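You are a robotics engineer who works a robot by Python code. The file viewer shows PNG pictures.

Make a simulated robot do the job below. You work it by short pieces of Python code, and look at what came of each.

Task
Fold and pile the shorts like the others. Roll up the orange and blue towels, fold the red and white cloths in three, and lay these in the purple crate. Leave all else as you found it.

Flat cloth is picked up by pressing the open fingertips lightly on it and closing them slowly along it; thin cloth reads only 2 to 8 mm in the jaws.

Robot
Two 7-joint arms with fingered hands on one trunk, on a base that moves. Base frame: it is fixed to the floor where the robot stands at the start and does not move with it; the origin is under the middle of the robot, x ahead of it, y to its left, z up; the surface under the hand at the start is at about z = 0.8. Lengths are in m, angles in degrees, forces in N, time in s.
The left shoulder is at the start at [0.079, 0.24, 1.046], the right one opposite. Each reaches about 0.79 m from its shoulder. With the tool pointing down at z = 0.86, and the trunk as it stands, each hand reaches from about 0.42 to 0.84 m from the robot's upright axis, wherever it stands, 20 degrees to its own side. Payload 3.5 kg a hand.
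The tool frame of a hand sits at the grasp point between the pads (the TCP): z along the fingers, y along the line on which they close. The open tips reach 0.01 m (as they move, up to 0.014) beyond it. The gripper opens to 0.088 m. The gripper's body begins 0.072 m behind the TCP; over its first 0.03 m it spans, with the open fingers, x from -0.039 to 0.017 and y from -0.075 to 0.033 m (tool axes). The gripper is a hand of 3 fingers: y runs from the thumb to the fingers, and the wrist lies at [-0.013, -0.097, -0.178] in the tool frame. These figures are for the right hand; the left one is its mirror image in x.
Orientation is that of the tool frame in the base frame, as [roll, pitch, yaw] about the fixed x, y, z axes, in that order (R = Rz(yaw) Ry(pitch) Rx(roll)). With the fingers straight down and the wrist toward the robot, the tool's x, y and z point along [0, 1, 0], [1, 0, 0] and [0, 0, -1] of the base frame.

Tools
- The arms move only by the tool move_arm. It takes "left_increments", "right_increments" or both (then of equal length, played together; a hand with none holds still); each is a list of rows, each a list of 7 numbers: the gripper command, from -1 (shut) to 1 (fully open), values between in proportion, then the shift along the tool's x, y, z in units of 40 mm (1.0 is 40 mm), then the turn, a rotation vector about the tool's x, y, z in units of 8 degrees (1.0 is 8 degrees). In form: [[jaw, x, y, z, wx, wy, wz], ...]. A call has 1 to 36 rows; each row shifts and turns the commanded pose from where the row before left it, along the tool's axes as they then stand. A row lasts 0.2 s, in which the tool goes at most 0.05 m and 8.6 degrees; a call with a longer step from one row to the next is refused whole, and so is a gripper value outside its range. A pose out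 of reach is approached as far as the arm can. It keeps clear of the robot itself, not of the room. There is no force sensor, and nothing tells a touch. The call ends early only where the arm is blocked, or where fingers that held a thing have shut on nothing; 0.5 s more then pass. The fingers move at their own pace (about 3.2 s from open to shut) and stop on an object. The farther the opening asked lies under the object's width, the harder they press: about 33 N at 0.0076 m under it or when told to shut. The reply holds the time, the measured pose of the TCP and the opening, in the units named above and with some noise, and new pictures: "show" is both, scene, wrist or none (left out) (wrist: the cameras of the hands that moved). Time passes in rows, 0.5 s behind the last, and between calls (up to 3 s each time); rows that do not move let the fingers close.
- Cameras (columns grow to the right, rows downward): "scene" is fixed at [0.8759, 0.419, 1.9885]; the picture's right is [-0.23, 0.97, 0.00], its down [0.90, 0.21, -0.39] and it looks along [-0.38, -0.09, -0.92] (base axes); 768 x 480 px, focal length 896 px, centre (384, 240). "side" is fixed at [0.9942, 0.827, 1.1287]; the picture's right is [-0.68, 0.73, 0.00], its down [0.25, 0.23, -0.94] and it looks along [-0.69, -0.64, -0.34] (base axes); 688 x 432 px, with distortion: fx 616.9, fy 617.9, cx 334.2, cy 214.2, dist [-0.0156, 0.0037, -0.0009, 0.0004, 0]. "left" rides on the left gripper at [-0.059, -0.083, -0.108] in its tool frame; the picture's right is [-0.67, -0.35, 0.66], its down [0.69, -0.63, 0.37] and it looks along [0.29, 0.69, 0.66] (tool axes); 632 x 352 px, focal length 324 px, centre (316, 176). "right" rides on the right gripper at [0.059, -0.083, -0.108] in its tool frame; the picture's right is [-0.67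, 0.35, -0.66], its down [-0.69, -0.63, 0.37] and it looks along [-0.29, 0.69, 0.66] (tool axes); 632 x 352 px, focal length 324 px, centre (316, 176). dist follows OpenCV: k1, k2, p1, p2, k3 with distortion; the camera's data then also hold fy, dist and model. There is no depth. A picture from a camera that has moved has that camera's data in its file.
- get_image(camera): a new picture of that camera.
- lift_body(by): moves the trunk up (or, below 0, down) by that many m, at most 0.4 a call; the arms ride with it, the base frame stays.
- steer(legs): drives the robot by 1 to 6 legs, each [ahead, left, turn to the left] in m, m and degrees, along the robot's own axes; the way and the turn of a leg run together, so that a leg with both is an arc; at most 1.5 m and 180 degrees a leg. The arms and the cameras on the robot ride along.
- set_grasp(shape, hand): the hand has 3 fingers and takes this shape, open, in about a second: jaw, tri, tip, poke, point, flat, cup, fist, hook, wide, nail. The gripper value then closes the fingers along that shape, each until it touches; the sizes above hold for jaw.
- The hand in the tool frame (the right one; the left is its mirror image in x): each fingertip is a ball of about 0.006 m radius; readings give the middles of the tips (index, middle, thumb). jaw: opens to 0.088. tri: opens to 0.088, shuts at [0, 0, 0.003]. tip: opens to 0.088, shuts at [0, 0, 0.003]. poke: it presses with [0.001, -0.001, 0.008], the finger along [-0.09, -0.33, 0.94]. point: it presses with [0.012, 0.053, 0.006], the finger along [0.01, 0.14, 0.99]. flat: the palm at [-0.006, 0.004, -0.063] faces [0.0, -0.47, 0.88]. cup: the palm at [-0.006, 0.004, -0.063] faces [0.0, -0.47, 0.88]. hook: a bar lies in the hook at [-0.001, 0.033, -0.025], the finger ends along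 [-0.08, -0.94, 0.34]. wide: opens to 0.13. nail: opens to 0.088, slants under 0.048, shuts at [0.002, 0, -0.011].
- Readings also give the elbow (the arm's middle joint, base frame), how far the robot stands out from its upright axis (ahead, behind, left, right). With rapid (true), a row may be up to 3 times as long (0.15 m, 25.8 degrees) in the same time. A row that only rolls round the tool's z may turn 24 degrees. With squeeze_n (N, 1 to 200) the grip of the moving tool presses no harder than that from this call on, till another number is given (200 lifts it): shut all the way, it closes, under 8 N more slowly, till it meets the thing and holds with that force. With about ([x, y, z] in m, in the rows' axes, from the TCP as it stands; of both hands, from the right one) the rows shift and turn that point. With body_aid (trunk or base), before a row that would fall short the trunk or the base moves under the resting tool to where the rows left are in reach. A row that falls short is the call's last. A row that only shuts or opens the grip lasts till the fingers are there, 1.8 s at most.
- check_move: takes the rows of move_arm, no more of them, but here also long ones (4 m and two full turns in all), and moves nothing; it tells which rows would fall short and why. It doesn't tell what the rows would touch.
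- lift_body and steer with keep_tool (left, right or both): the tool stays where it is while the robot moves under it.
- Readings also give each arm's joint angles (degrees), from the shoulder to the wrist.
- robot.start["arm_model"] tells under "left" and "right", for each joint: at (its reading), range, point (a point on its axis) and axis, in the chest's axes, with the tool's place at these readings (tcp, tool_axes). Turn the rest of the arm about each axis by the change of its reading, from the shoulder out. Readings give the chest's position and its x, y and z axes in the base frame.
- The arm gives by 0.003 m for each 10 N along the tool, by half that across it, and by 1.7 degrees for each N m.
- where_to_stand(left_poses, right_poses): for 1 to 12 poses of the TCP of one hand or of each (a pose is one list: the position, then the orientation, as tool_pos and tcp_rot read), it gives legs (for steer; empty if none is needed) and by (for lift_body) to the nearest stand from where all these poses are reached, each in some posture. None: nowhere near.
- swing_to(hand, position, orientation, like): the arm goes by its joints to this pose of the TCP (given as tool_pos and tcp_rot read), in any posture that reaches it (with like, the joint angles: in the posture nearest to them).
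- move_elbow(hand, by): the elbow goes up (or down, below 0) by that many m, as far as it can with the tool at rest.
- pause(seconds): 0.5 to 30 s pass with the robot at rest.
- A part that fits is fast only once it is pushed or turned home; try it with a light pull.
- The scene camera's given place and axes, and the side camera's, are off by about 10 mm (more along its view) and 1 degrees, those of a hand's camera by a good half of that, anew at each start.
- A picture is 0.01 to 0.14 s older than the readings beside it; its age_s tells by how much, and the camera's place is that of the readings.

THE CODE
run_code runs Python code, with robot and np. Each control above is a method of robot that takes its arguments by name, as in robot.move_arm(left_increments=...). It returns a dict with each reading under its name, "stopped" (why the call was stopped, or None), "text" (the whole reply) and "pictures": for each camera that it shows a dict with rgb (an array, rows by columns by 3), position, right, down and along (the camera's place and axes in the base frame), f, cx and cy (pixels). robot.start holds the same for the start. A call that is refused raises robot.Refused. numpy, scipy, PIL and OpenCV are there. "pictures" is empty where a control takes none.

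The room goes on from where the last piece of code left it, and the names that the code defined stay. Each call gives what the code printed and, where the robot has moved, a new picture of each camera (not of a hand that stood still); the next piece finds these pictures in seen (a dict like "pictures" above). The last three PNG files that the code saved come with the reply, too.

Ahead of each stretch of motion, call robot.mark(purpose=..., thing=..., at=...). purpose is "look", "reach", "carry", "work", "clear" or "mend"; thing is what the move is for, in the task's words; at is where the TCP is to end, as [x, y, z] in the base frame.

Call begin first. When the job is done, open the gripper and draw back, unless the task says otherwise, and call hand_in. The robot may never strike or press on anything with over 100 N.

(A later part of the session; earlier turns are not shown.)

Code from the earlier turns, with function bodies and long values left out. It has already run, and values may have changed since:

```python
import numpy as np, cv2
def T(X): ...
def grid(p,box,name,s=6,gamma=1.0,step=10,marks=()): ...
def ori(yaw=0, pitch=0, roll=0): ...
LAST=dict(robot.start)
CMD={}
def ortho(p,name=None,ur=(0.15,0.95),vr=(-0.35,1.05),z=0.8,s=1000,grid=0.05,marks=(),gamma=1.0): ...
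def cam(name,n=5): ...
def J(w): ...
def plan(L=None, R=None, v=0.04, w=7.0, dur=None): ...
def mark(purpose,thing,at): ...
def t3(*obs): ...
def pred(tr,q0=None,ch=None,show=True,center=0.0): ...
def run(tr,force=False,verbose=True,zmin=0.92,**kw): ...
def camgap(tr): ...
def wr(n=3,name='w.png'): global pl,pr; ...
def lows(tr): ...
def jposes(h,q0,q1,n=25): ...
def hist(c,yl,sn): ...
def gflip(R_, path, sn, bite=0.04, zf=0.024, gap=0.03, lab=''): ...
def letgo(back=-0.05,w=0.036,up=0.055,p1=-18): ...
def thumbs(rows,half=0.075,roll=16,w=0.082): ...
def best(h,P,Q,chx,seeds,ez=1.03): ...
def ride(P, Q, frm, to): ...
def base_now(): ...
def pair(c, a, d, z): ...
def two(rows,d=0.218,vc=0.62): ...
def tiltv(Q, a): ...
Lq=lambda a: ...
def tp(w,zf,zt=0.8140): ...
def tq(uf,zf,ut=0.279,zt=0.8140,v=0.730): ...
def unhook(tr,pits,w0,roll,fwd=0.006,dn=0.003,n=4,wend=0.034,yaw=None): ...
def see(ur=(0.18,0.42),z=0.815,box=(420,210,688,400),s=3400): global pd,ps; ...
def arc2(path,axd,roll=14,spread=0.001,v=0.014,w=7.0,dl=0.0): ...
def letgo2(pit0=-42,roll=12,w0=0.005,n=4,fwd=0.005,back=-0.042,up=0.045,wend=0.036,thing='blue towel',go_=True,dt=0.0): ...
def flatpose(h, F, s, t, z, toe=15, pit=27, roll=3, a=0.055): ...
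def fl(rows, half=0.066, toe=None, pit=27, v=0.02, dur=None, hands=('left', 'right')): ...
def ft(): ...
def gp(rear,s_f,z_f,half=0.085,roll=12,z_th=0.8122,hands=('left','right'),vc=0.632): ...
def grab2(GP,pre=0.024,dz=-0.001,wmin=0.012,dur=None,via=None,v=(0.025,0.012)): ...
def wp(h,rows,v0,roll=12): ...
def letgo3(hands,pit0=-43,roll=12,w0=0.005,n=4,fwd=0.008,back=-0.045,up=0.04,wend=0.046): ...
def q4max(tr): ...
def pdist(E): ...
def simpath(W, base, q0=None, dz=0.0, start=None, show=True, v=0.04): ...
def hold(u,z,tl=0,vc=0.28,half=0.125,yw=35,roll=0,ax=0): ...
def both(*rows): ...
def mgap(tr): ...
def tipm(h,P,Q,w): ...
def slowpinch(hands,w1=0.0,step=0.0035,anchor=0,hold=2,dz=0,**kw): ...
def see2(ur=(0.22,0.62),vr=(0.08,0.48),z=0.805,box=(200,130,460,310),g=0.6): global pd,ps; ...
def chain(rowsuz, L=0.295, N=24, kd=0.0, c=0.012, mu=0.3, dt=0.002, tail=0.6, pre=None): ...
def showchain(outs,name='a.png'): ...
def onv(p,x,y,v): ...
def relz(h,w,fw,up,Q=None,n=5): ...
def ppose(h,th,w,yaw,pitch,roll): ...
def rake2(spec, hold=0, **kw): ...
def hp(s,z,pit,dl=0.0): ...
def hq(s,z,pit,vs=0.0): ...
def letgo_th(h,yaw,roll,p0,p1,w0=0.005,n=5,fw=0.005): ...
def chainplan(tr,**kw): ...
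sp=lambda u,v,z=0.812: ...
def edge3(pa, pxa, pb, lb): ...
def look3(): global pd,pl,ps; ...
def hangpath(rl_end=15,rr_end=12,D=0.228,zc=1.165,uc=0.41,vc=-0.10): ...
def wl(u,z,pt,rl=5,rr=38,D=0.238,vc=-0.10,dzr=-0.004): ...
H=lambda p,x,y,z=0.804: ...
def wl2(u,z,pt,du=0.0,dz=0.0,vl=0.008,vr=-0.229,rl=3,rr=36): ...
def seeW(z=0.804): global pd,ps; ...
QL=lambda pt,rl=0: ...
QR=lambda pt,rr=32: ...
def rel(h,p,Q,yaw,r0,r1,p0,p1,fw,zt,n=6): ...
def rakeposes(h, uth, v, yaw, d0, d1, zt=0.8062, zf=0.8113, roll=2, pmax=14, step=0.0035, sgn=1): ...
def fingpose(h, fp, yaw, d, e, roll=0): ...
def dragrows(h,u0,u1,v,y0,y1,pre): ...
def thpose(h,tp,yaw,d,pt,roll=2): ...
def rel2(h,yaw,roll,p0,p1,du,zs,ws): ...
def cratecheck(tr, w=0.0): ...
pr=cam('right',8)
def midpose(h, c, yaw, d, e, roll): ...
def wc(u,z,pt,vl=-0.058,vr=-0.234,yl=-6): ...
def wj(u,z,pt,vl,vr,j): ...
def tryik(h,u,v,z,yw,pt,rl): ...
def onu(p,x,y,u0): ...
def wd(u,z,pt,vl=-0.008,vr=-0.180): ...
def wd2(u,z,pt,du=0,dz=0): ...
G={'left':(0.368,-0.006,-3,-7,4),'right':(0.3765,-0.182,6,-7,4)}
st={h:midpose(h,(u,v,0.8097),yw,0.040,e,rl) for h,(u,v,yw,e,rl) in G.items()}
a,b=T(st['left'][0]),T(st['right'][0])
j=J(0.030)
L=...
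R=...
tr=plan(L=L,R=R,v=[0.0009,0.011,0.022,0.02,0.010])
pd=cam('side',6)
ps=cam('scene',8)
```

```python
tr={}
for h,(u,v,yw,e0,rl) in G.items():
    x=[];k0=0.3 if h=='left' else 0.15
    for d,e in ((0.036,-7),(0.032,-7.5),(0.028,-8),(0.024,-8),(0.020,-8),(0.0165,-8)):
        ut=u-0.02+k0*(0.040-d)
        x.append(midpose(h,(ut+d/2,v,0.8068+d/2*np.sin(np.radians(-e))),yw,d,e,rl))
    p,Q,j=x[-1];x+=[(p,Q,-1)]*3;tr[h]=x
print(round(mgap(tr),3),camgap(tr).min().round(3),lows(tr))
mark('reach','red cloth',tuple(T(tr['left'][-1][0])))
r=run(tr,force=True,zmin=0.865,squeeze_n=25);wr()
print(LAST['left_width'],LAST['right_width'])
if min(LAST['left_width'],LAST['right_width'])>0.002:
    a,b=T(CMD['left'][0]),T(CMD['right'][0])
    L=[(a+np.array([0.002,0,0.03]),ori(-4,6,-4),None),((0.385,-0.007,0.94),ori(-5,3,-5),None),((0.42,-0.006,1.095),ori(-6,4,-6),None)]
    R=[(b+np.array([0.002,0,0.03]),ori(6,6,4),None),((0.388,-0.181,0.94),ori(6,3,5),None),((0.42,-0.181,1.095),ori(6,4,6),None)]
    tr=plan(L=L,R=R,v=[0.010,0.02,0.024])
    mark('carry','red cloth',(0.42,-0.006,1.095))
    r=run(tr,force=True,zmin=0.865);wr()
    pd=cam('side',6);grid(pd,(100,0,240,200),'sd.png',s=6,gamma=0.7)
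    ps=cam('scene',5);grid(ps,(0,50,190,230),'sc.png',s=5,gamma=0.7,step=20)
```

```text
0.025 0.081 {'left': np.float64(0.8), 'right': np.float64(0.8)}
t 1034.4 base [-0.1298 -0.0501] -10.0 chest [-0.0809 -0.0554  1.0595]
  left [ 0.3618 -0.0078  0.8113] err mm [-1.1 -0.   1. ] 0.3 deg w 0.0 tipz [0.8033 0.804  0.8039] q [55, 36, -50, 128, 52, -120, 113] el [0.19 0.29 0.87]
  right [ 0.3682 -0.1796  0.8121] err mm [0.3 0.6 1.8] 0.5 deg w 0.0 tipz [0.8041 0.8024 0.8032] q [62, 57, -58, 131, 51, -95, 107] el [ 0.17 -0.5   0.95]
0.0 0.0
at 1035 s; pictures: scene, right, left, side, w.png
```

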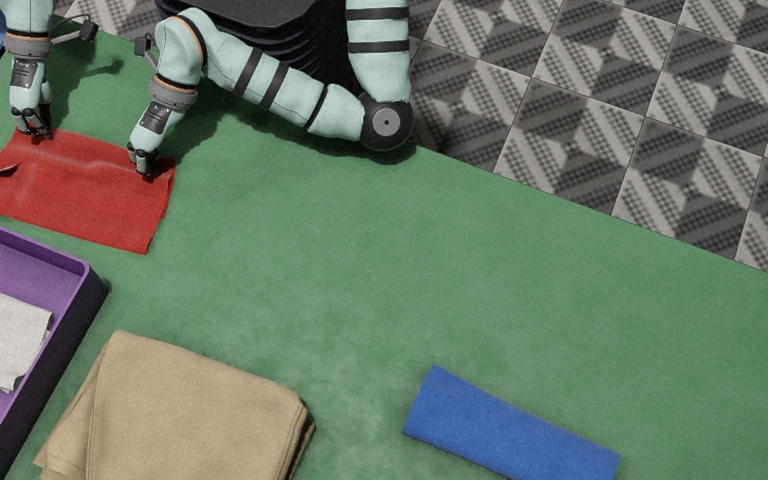

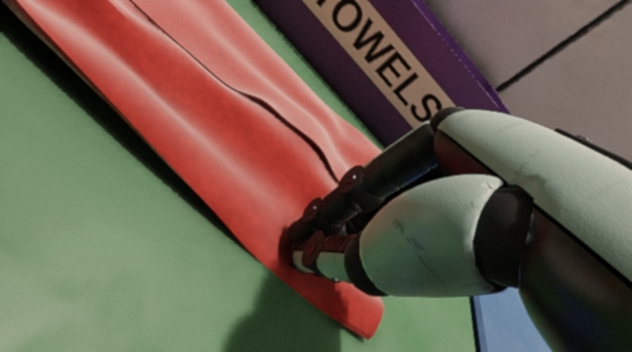

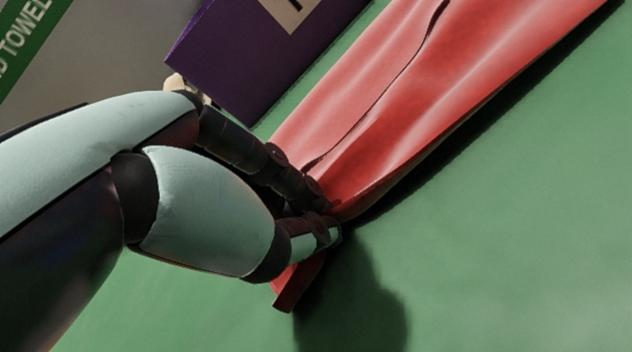

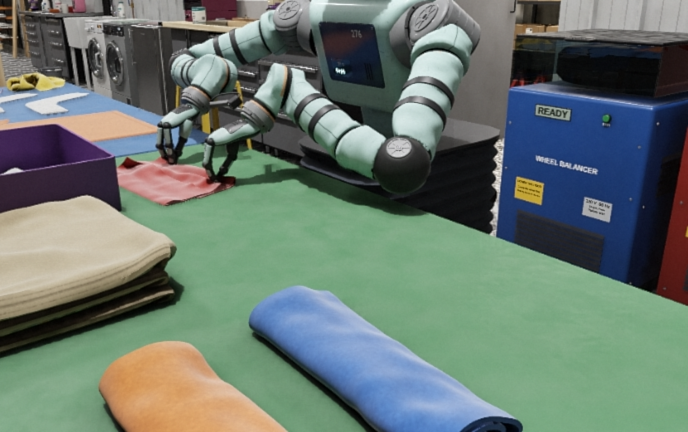

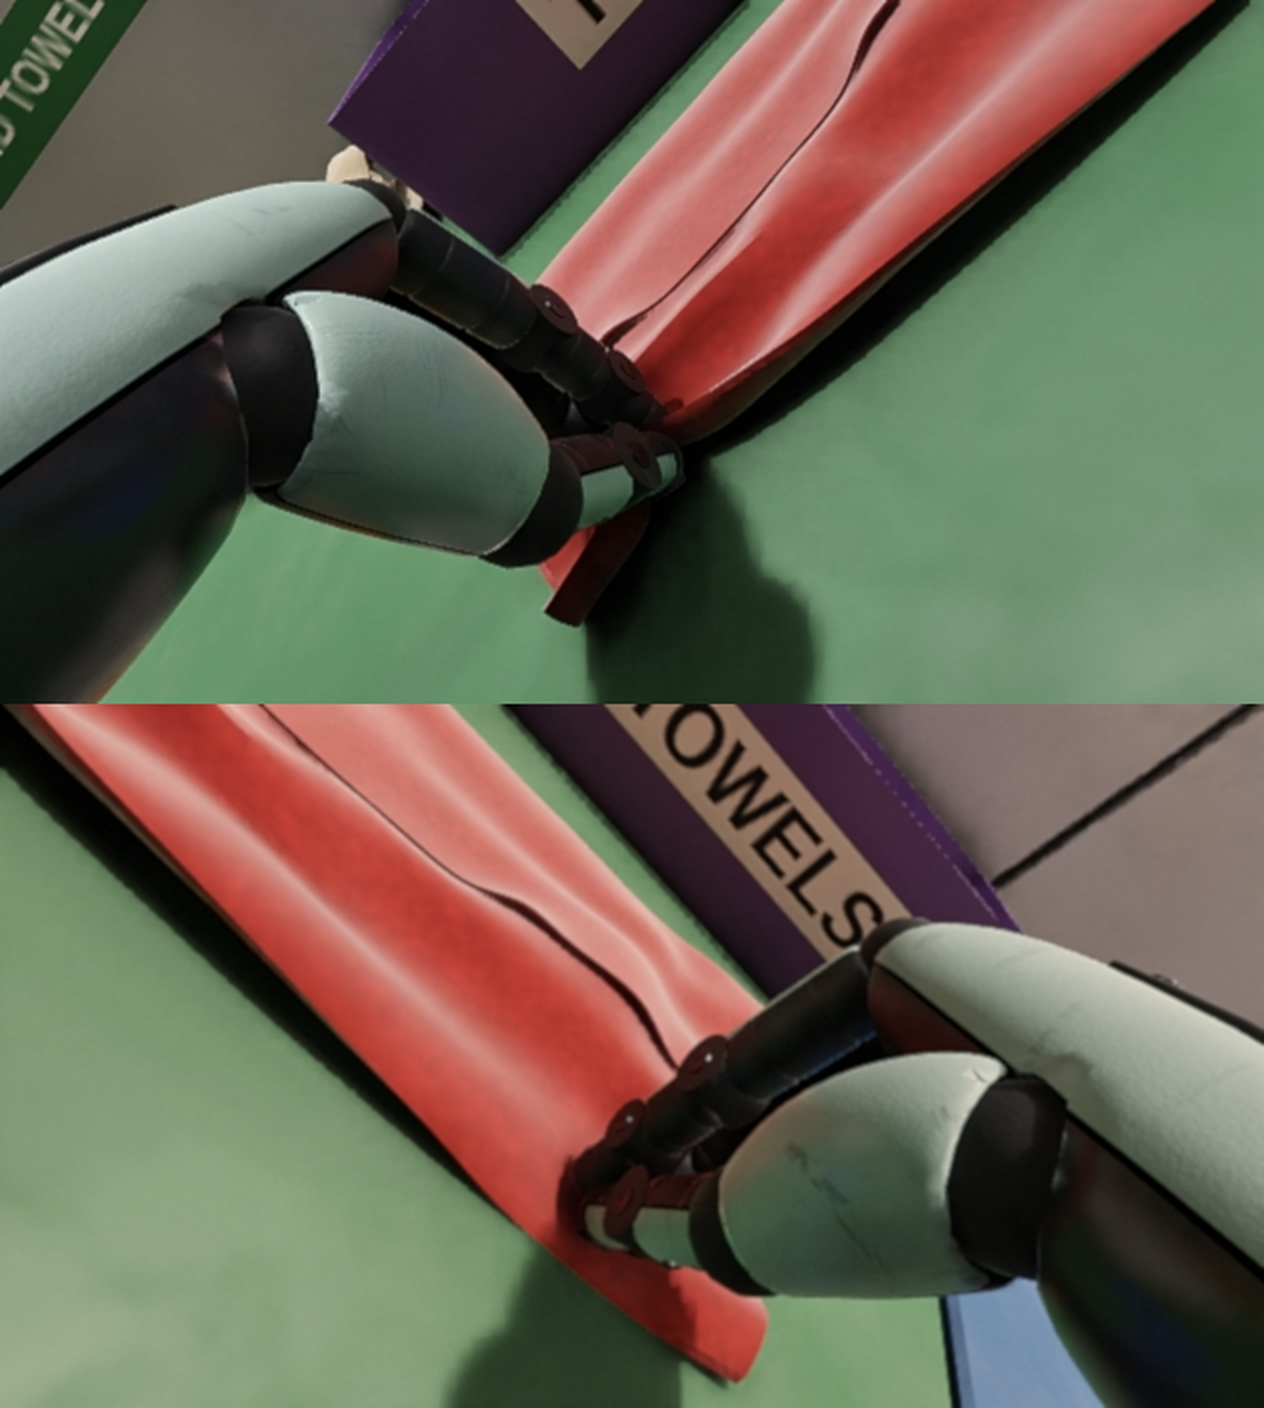

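```python
p,Q,j=midpose('right',(0.360,-0.172,0.829),7,0.036,-7,6)
p0=T(CMD['right'][0])
tr=plan(R=[(p0+np.array([0,0,0.014]),None,J(0.026)),(T(p),Q,J(0.024))],v=0.008,dur=np.array([3,3]))
print(len(tr['right']),round(mgap(tr),3),q4max(tr))
mark('mend','red cloth',tuple(T(p)))
r=run(tr,force=True,zmin=0.865);wr()
ortho(pr,'b.png',(0.33,0.44),(-0.25,-0.07),z=0.808,s=5000,gamma=0.6,grid=0.02)
ps=cam('scene',5);ortho(ps,'a.png',(0.31,0.55),(-0.26,0.08),z=0.808,s=3000,gamma=0.6,grid=0.02)
```

```text
6 0.026 {'right': np.float64(131.8)}
t 1036.2 base [-0.1299 -0.0501] -10.0 chest [-0.0808 -0.0556  1.0603]
  right [ 0.3598 -0.1704  0.8313] err mm [ 0.1 -0.1 -0.2] 0.5 deg w 0.0227 tipz [0.8242 0.8246 0.8193] q [65, 58, -56, 133, 59, -96, 108] el [ 0.18 -0.49  0.97]
at 1036 s; pictures: scene, right, side, w.png, b.png, a.png
```

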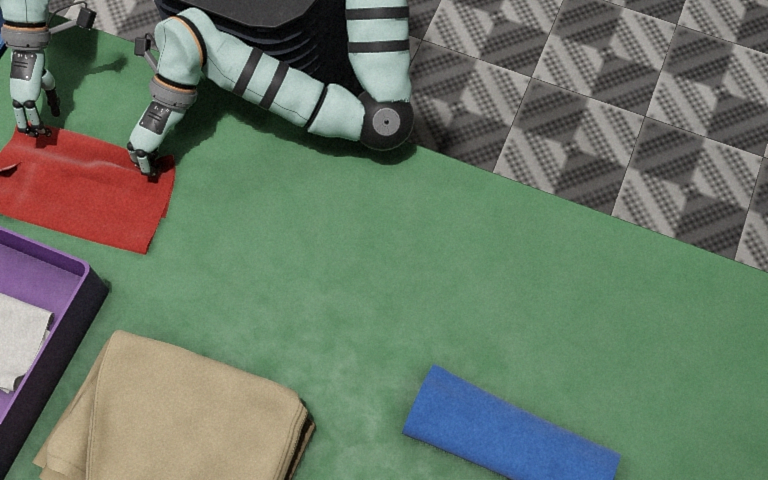

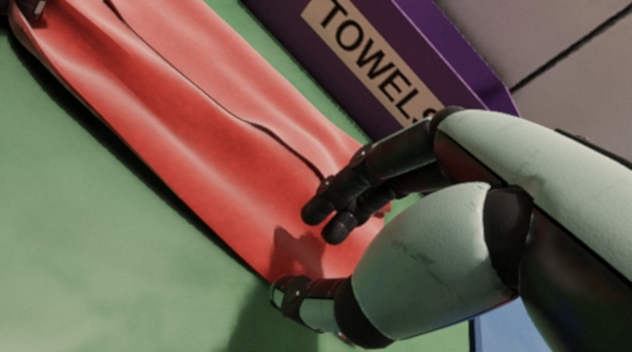

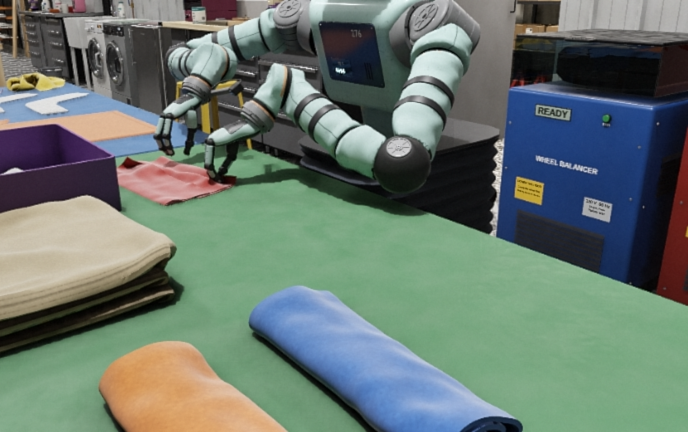

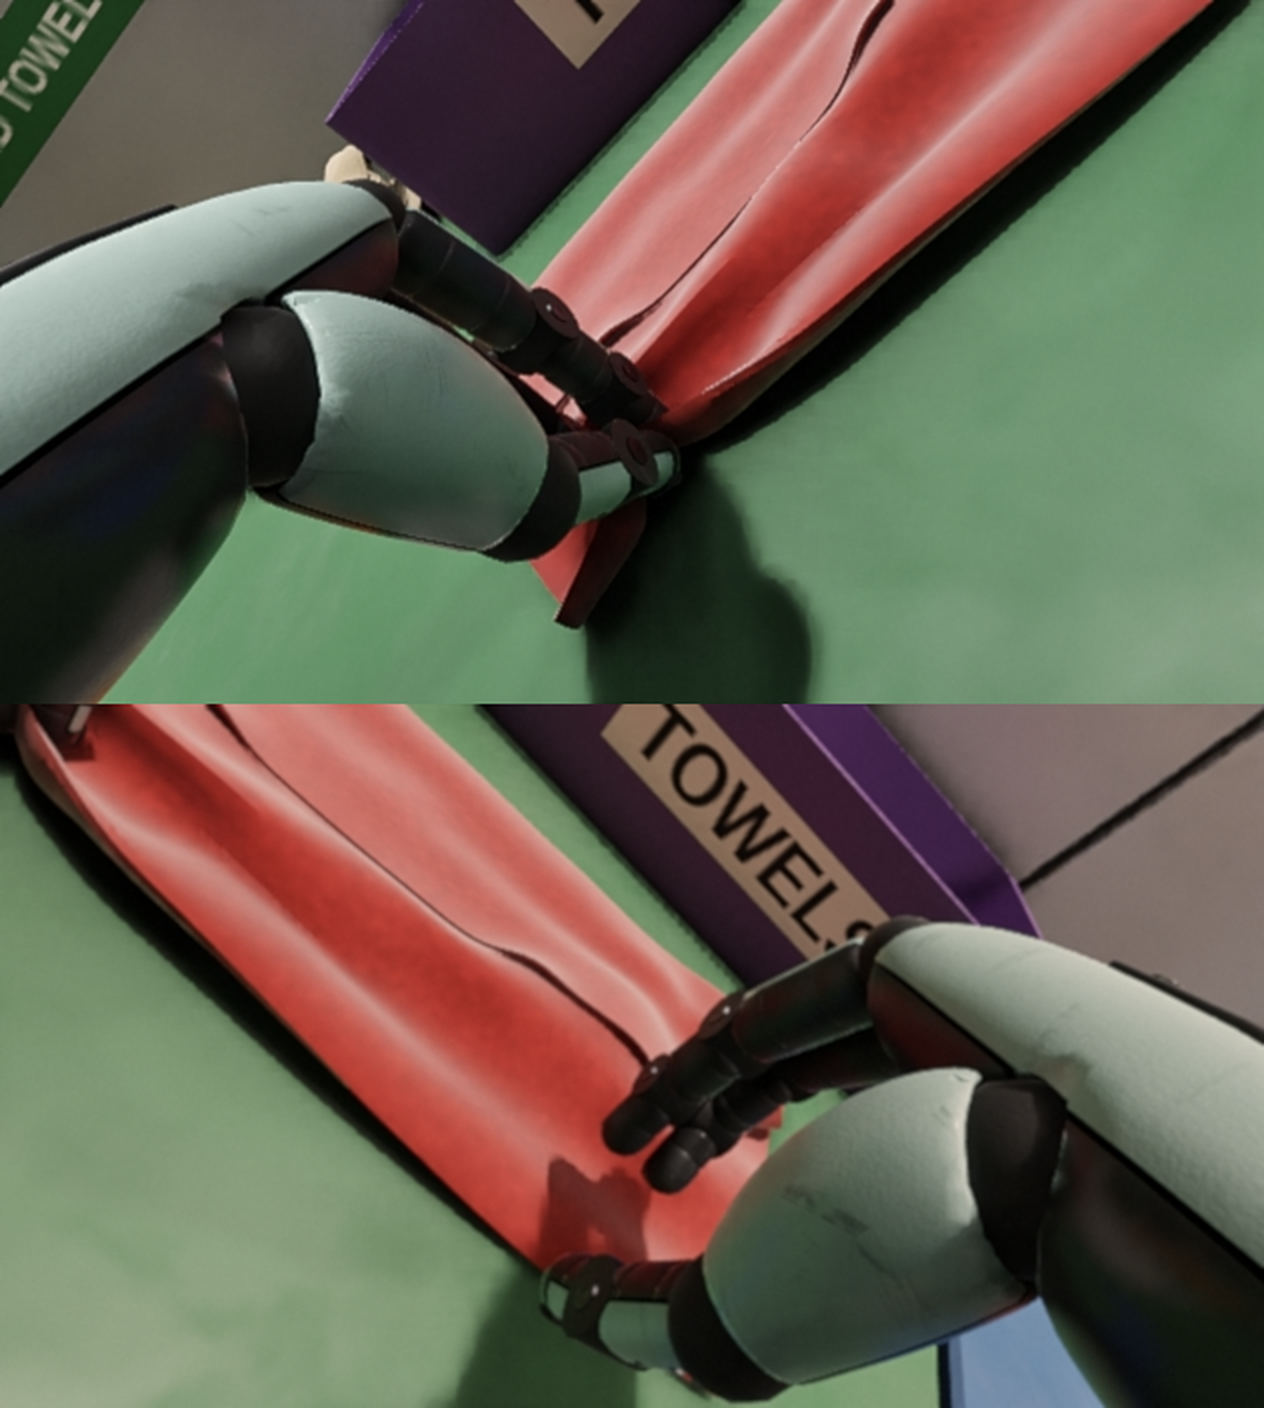

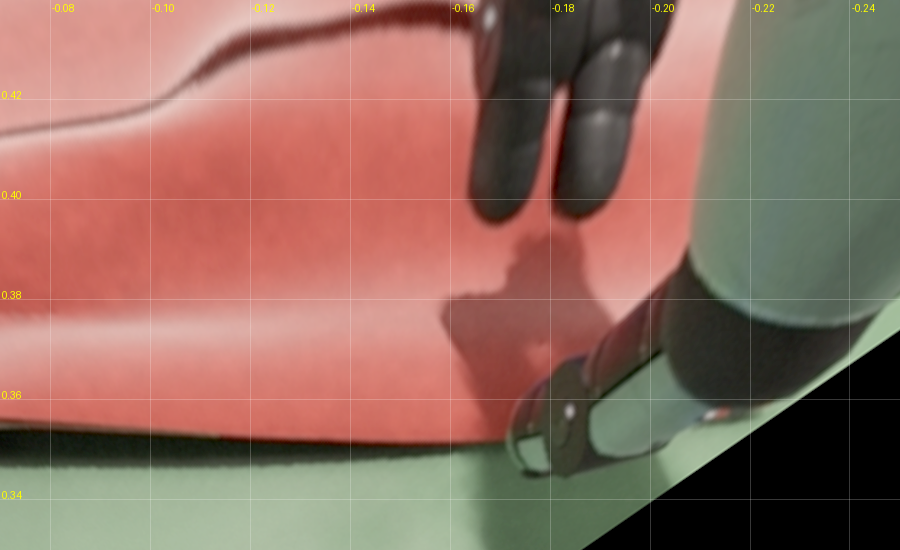

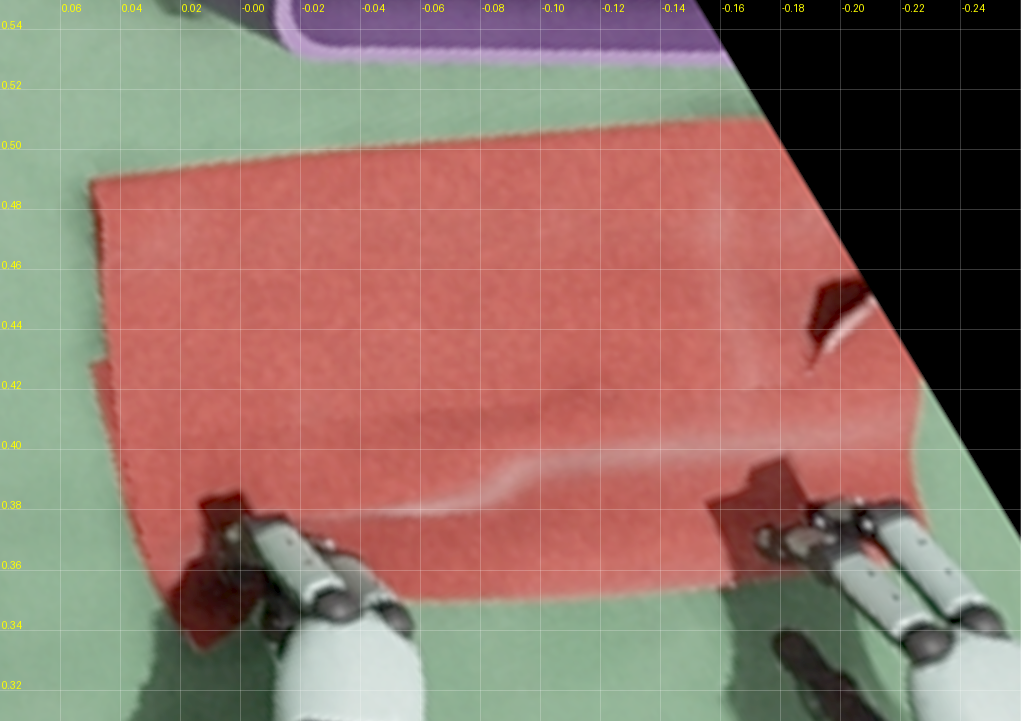

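```python
tr=plan(L=[((0.362,-0.009,0.83),ori(-5,6,-5),None),((0.364,-0.016,0.868),ori(-7,5,-6),None)],v=0.012)
print(round(mgap(tr),3))
mark('mend','red cloth',(0.364,-0.016,0.868))
r=run(tr,force=True,zmin=0.865);wr()
ortho(pr,'b.png',(0.33,0.44),(-0.25,-0.07),z=0.808,s=5000,gamma=0.6,grid=0.02)
ps=cam('scene',5);ortho(ps,'a.png',(0.31,0.55),(-0.26,0.08),z=0.808,s=3000,gamma=0.6,grid=0.02)
```

```text
0.025
t 1038.2 base [-0.1299 -0.0501] -10.0 chest [-0.0803 -0.0555  1.0602]
  left [ 0.3633 -0.0162  0.8685] err mm [-0.7 -0.2  0.5] 0.5 deg w 0.0 tipz [0.8597 0.8611 0.8611] q [63, 36, -41, 128, 75, -129, 115] el [0.22 0.28 0.9 ]
at 1038 s; pictures: scene, left, side, w.png, b.png, a.png
```

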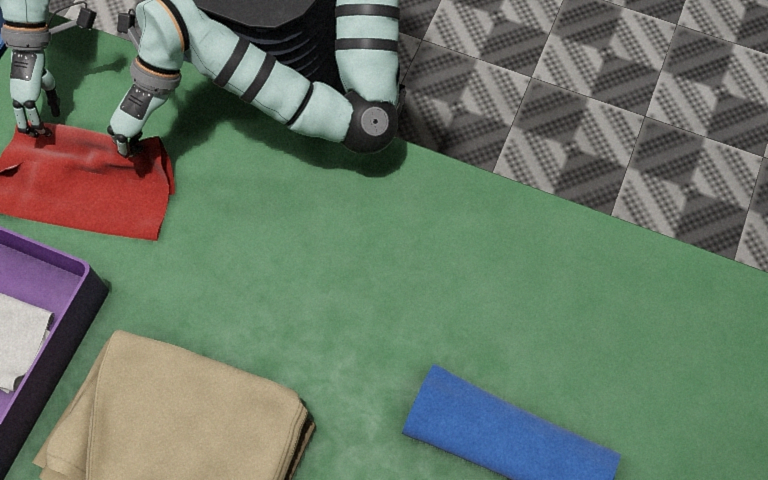

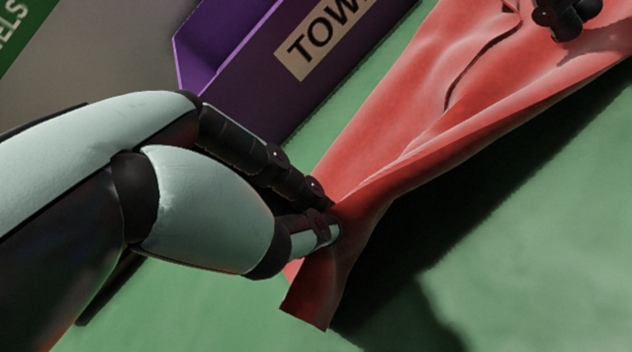

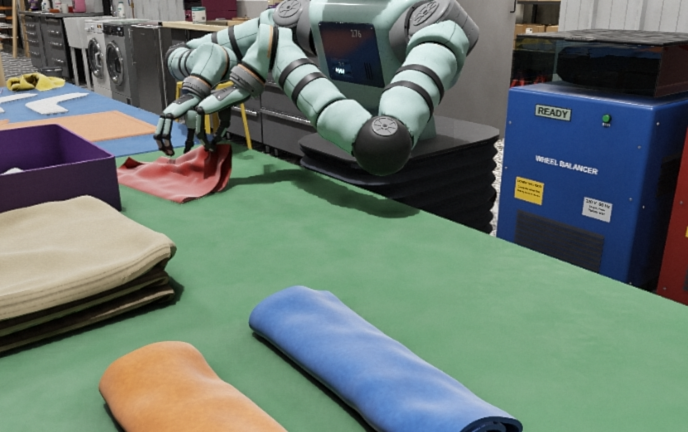

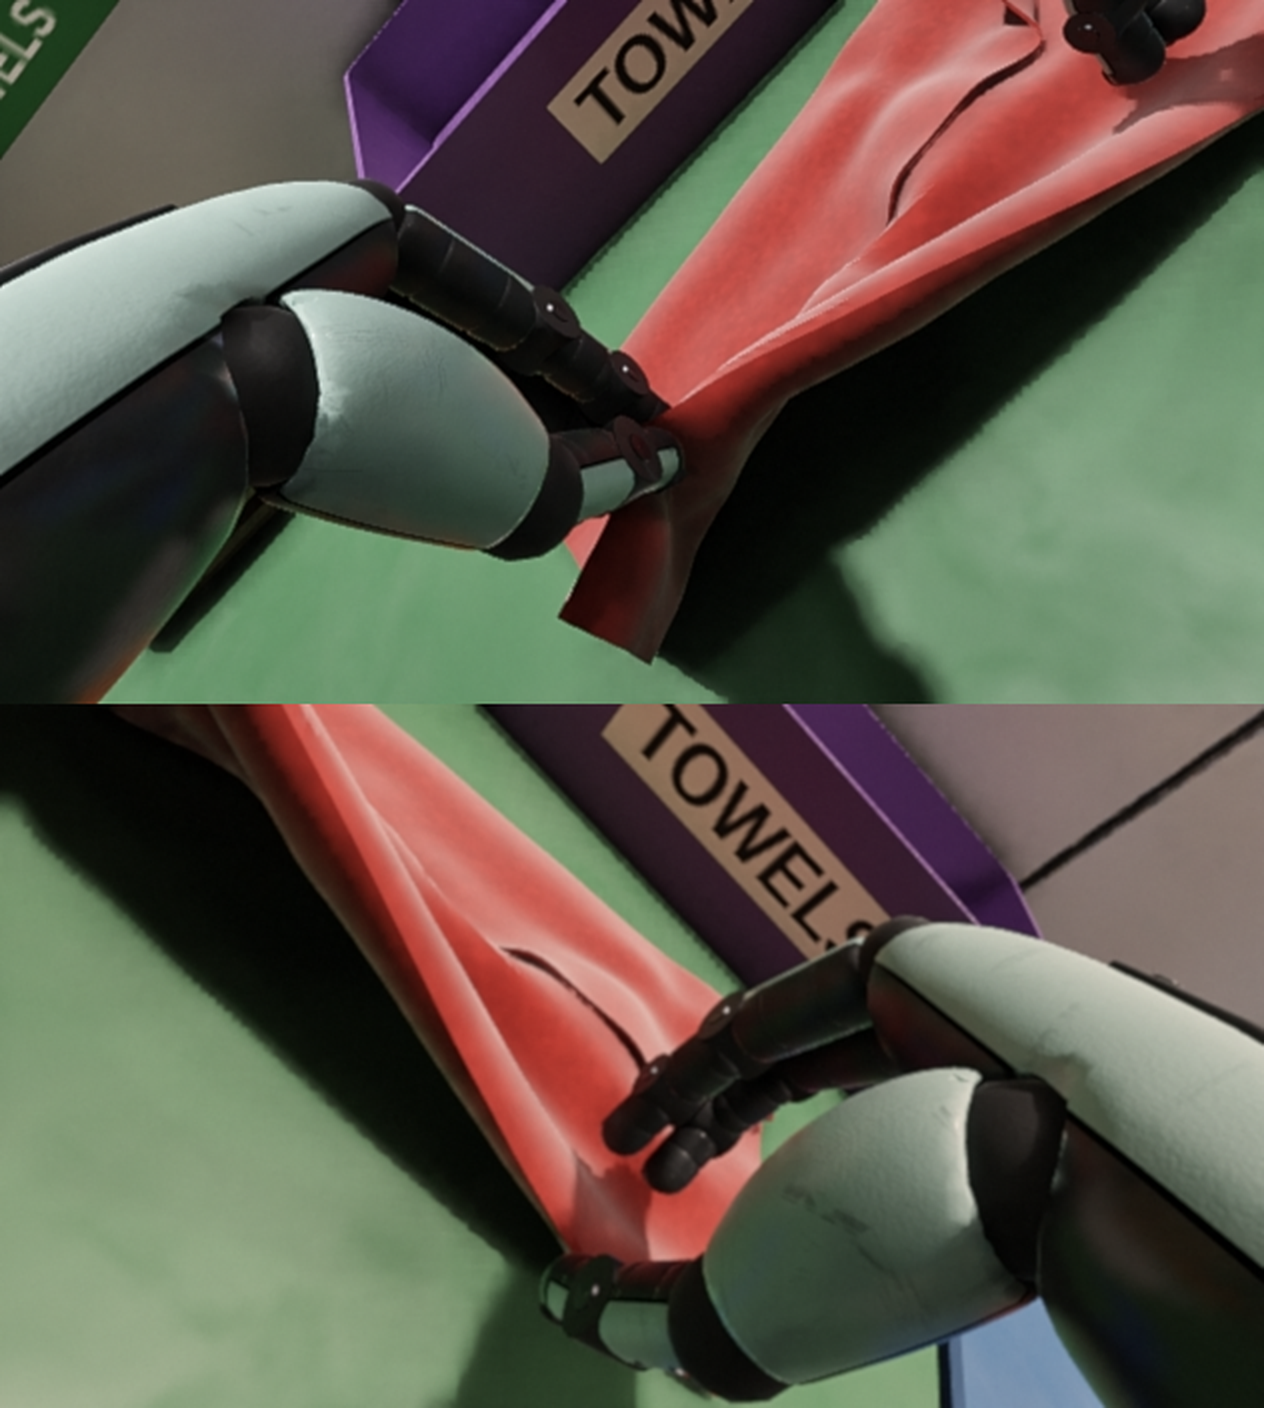

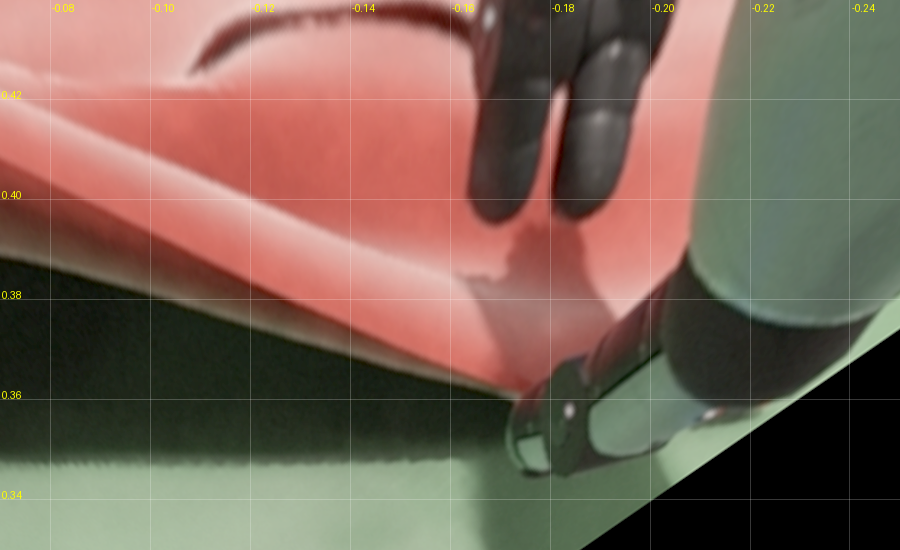

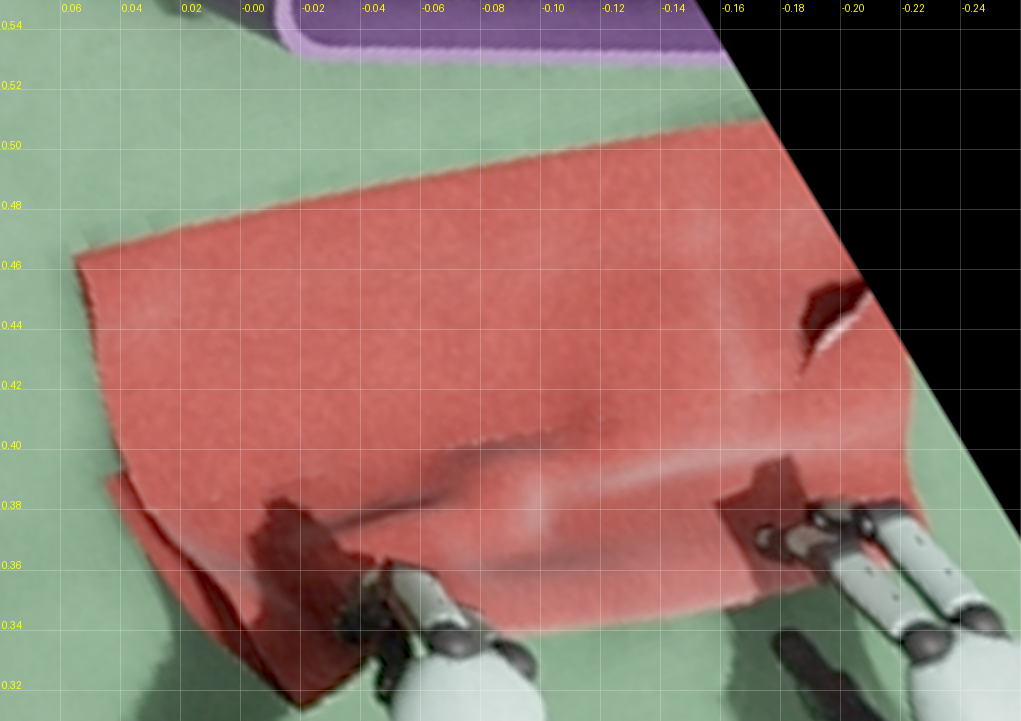

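```python
x=[]
for ut,zt,d,e in ((0.3405,0.817,0.037,-10),(0.3405,0.8095,0.037,-12),(0.3415,0.8072,0.037,-13),(0.3445,0.8072,0.034,-13),(0.348,0.8072,0.030,-13),(0.351,0.8072,0.026,-13),(0.3535,0.8072,0.022,-13),(0.355,0.8072,0.019,-12),(0.356,0.8072,0.0165,-11)):
    x.append(midpose('right',(ut+d/2*np.cos(np.radians(e)),-0.172,zt+d/2*np.sin(np.radians(-e))),7,d,e,5))
x+=[(x[-1][0],x[-1][1],-1)]*3;tr={'right':x}
print(round(mgap(tr),3),q4max(tr),lows(tr))
mark('mend','red cloth',tuple(T(x[-1][0])))
r=run(tr,force=True,zmin=0.865,squeeze_n=25);wr()
```

```text
0.043 {'right': np.float64(133.2)} {'right': np.float64(0.8005)}
t 1041.2 base [-0.1299 -0.0501] -10.0 chest [-0.0804 -0.0555  1.0602]
  right [ 0.3638 -0.17    0.8107] err mm [ 0.3  0.3 -0.5] 0.2 deg w 0.0032 tipz [0.8044 0.8043 0.8044] q [60, 56, -59, 133, 46, -94, 108] el [ 0.16 -0.49  0.95]
at 1041 s; pictures: scene, right, side, w.png
```

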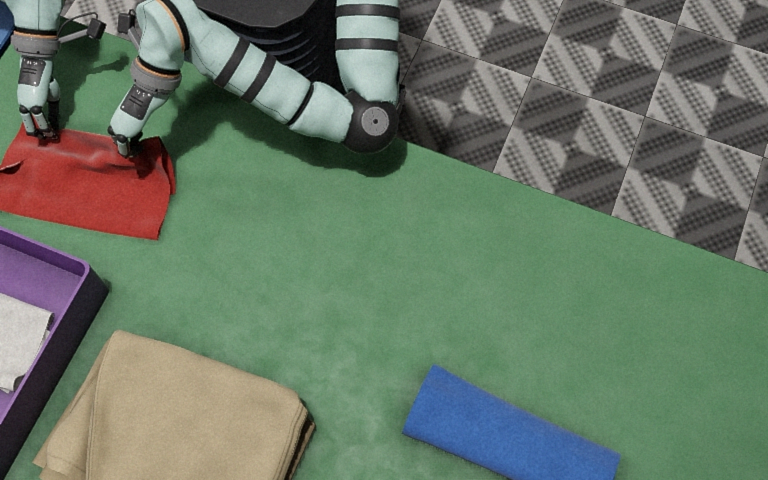

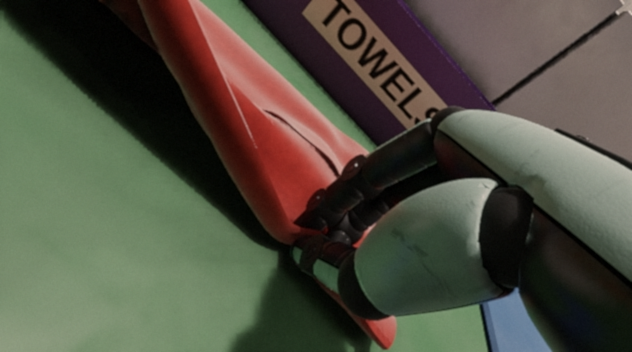

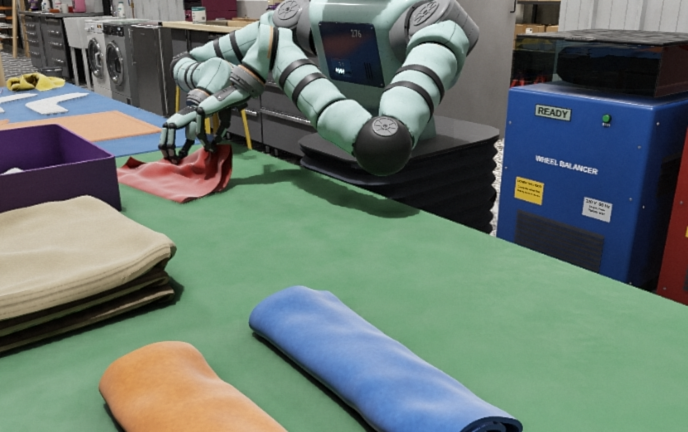

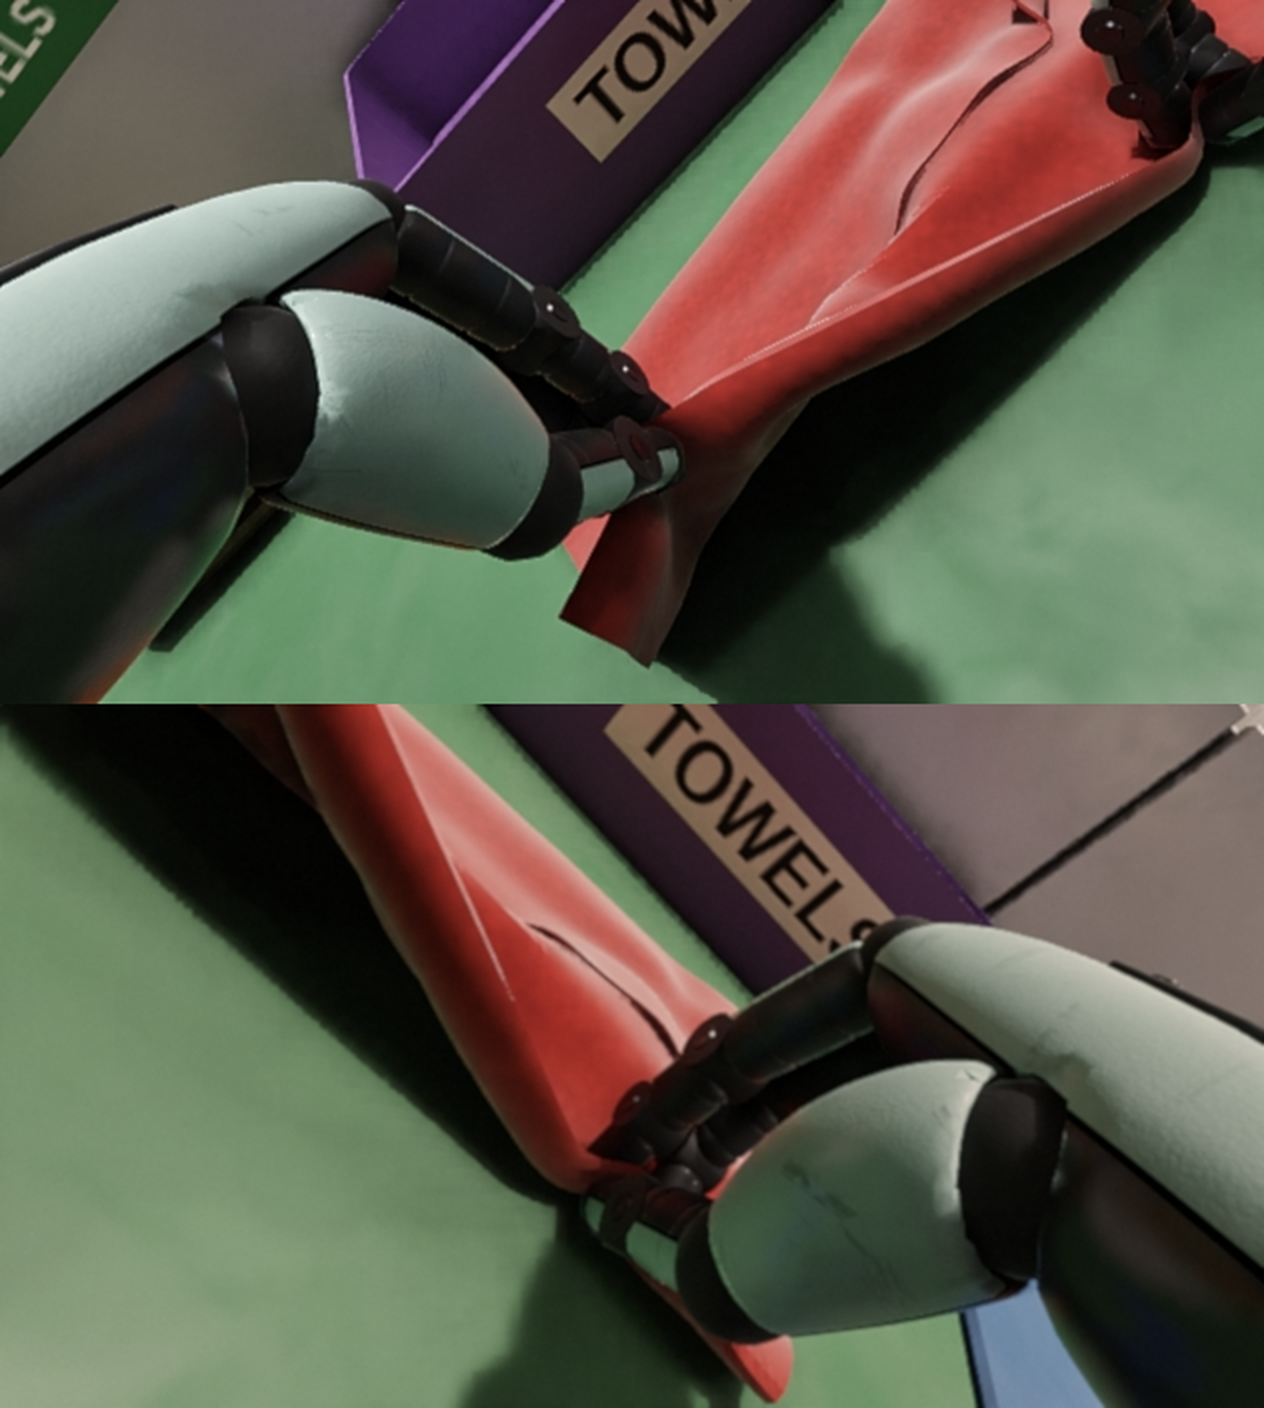

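```python
L=[((0.366,-0.015,0.878),ori(-7,5,-6),None),((0.375,-0.011,0.92),ori(-7,4,-6),None),((0.39,-0.009,0.99),ori(-7,3,-6),None),((0.42,-0.009,1.095),ori(-7,4,-6),None)]
R=[((0.366,-0.174,0.84),ori(7,8,5),None),((0.375,-0.174,0.912),ori(7,5,6),None),((0.39,-0.174,0.99),ori(7,3,6),None),((0.42,-0.174,1.095),ori(7,4,6),None)]
tr=plan(L=L,R=R,v=[0.010,0.02,0.024,0.024])
print({h:len(x) for h,x in tr.items()},mgap(tr),camgap(tr).min(),q4max(tr))
mark('carry','red cloth',(0.42,-0.009,1.095))
r=run(tr,force=True,zmin=0.865);wr()
pd=cam('side',6);grid(pd,(100,0,240,200),'sd.png',s=6,gamma=0.7)
ps=cam('scene',5);grid(ps,(0,50,190,230),'sc.png',s=5,gamma=0.7,step=20)
```

```text
{'left': 17, 'right': 17} 0.03217315578426691 0.0881731557842669 {'left': np.float64(127.0), 'right': np.float64(131.9)}
t 1045.1 base [-0.1299 -0.0501] -10.0 chest [-0.0794 -0.0555  1.0595]
  left [ 0.4182 -0.009   1.0949] err mm [-1.8 -0.  -0.1] 0.3 deg w 0.0 tipz [1.086  1.0874 1.0875] q [98, 43, -33, 105, 113, -139, 116] el [0.28 0.26 1.09]
  right [ 0.4203 -0.1732  1.0952] err mm [0.3 0.8 0.2] 0.1 deg w 0.0029 tipz [1.0878 1.0886 1.09  ] q [104, 60, -46, 106, 111, -111, 97] el [ 0.22 -0.46  1.14]
at 1047 s; pictures: scene, right, left, side, w.png, sd.png, sc.png
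```

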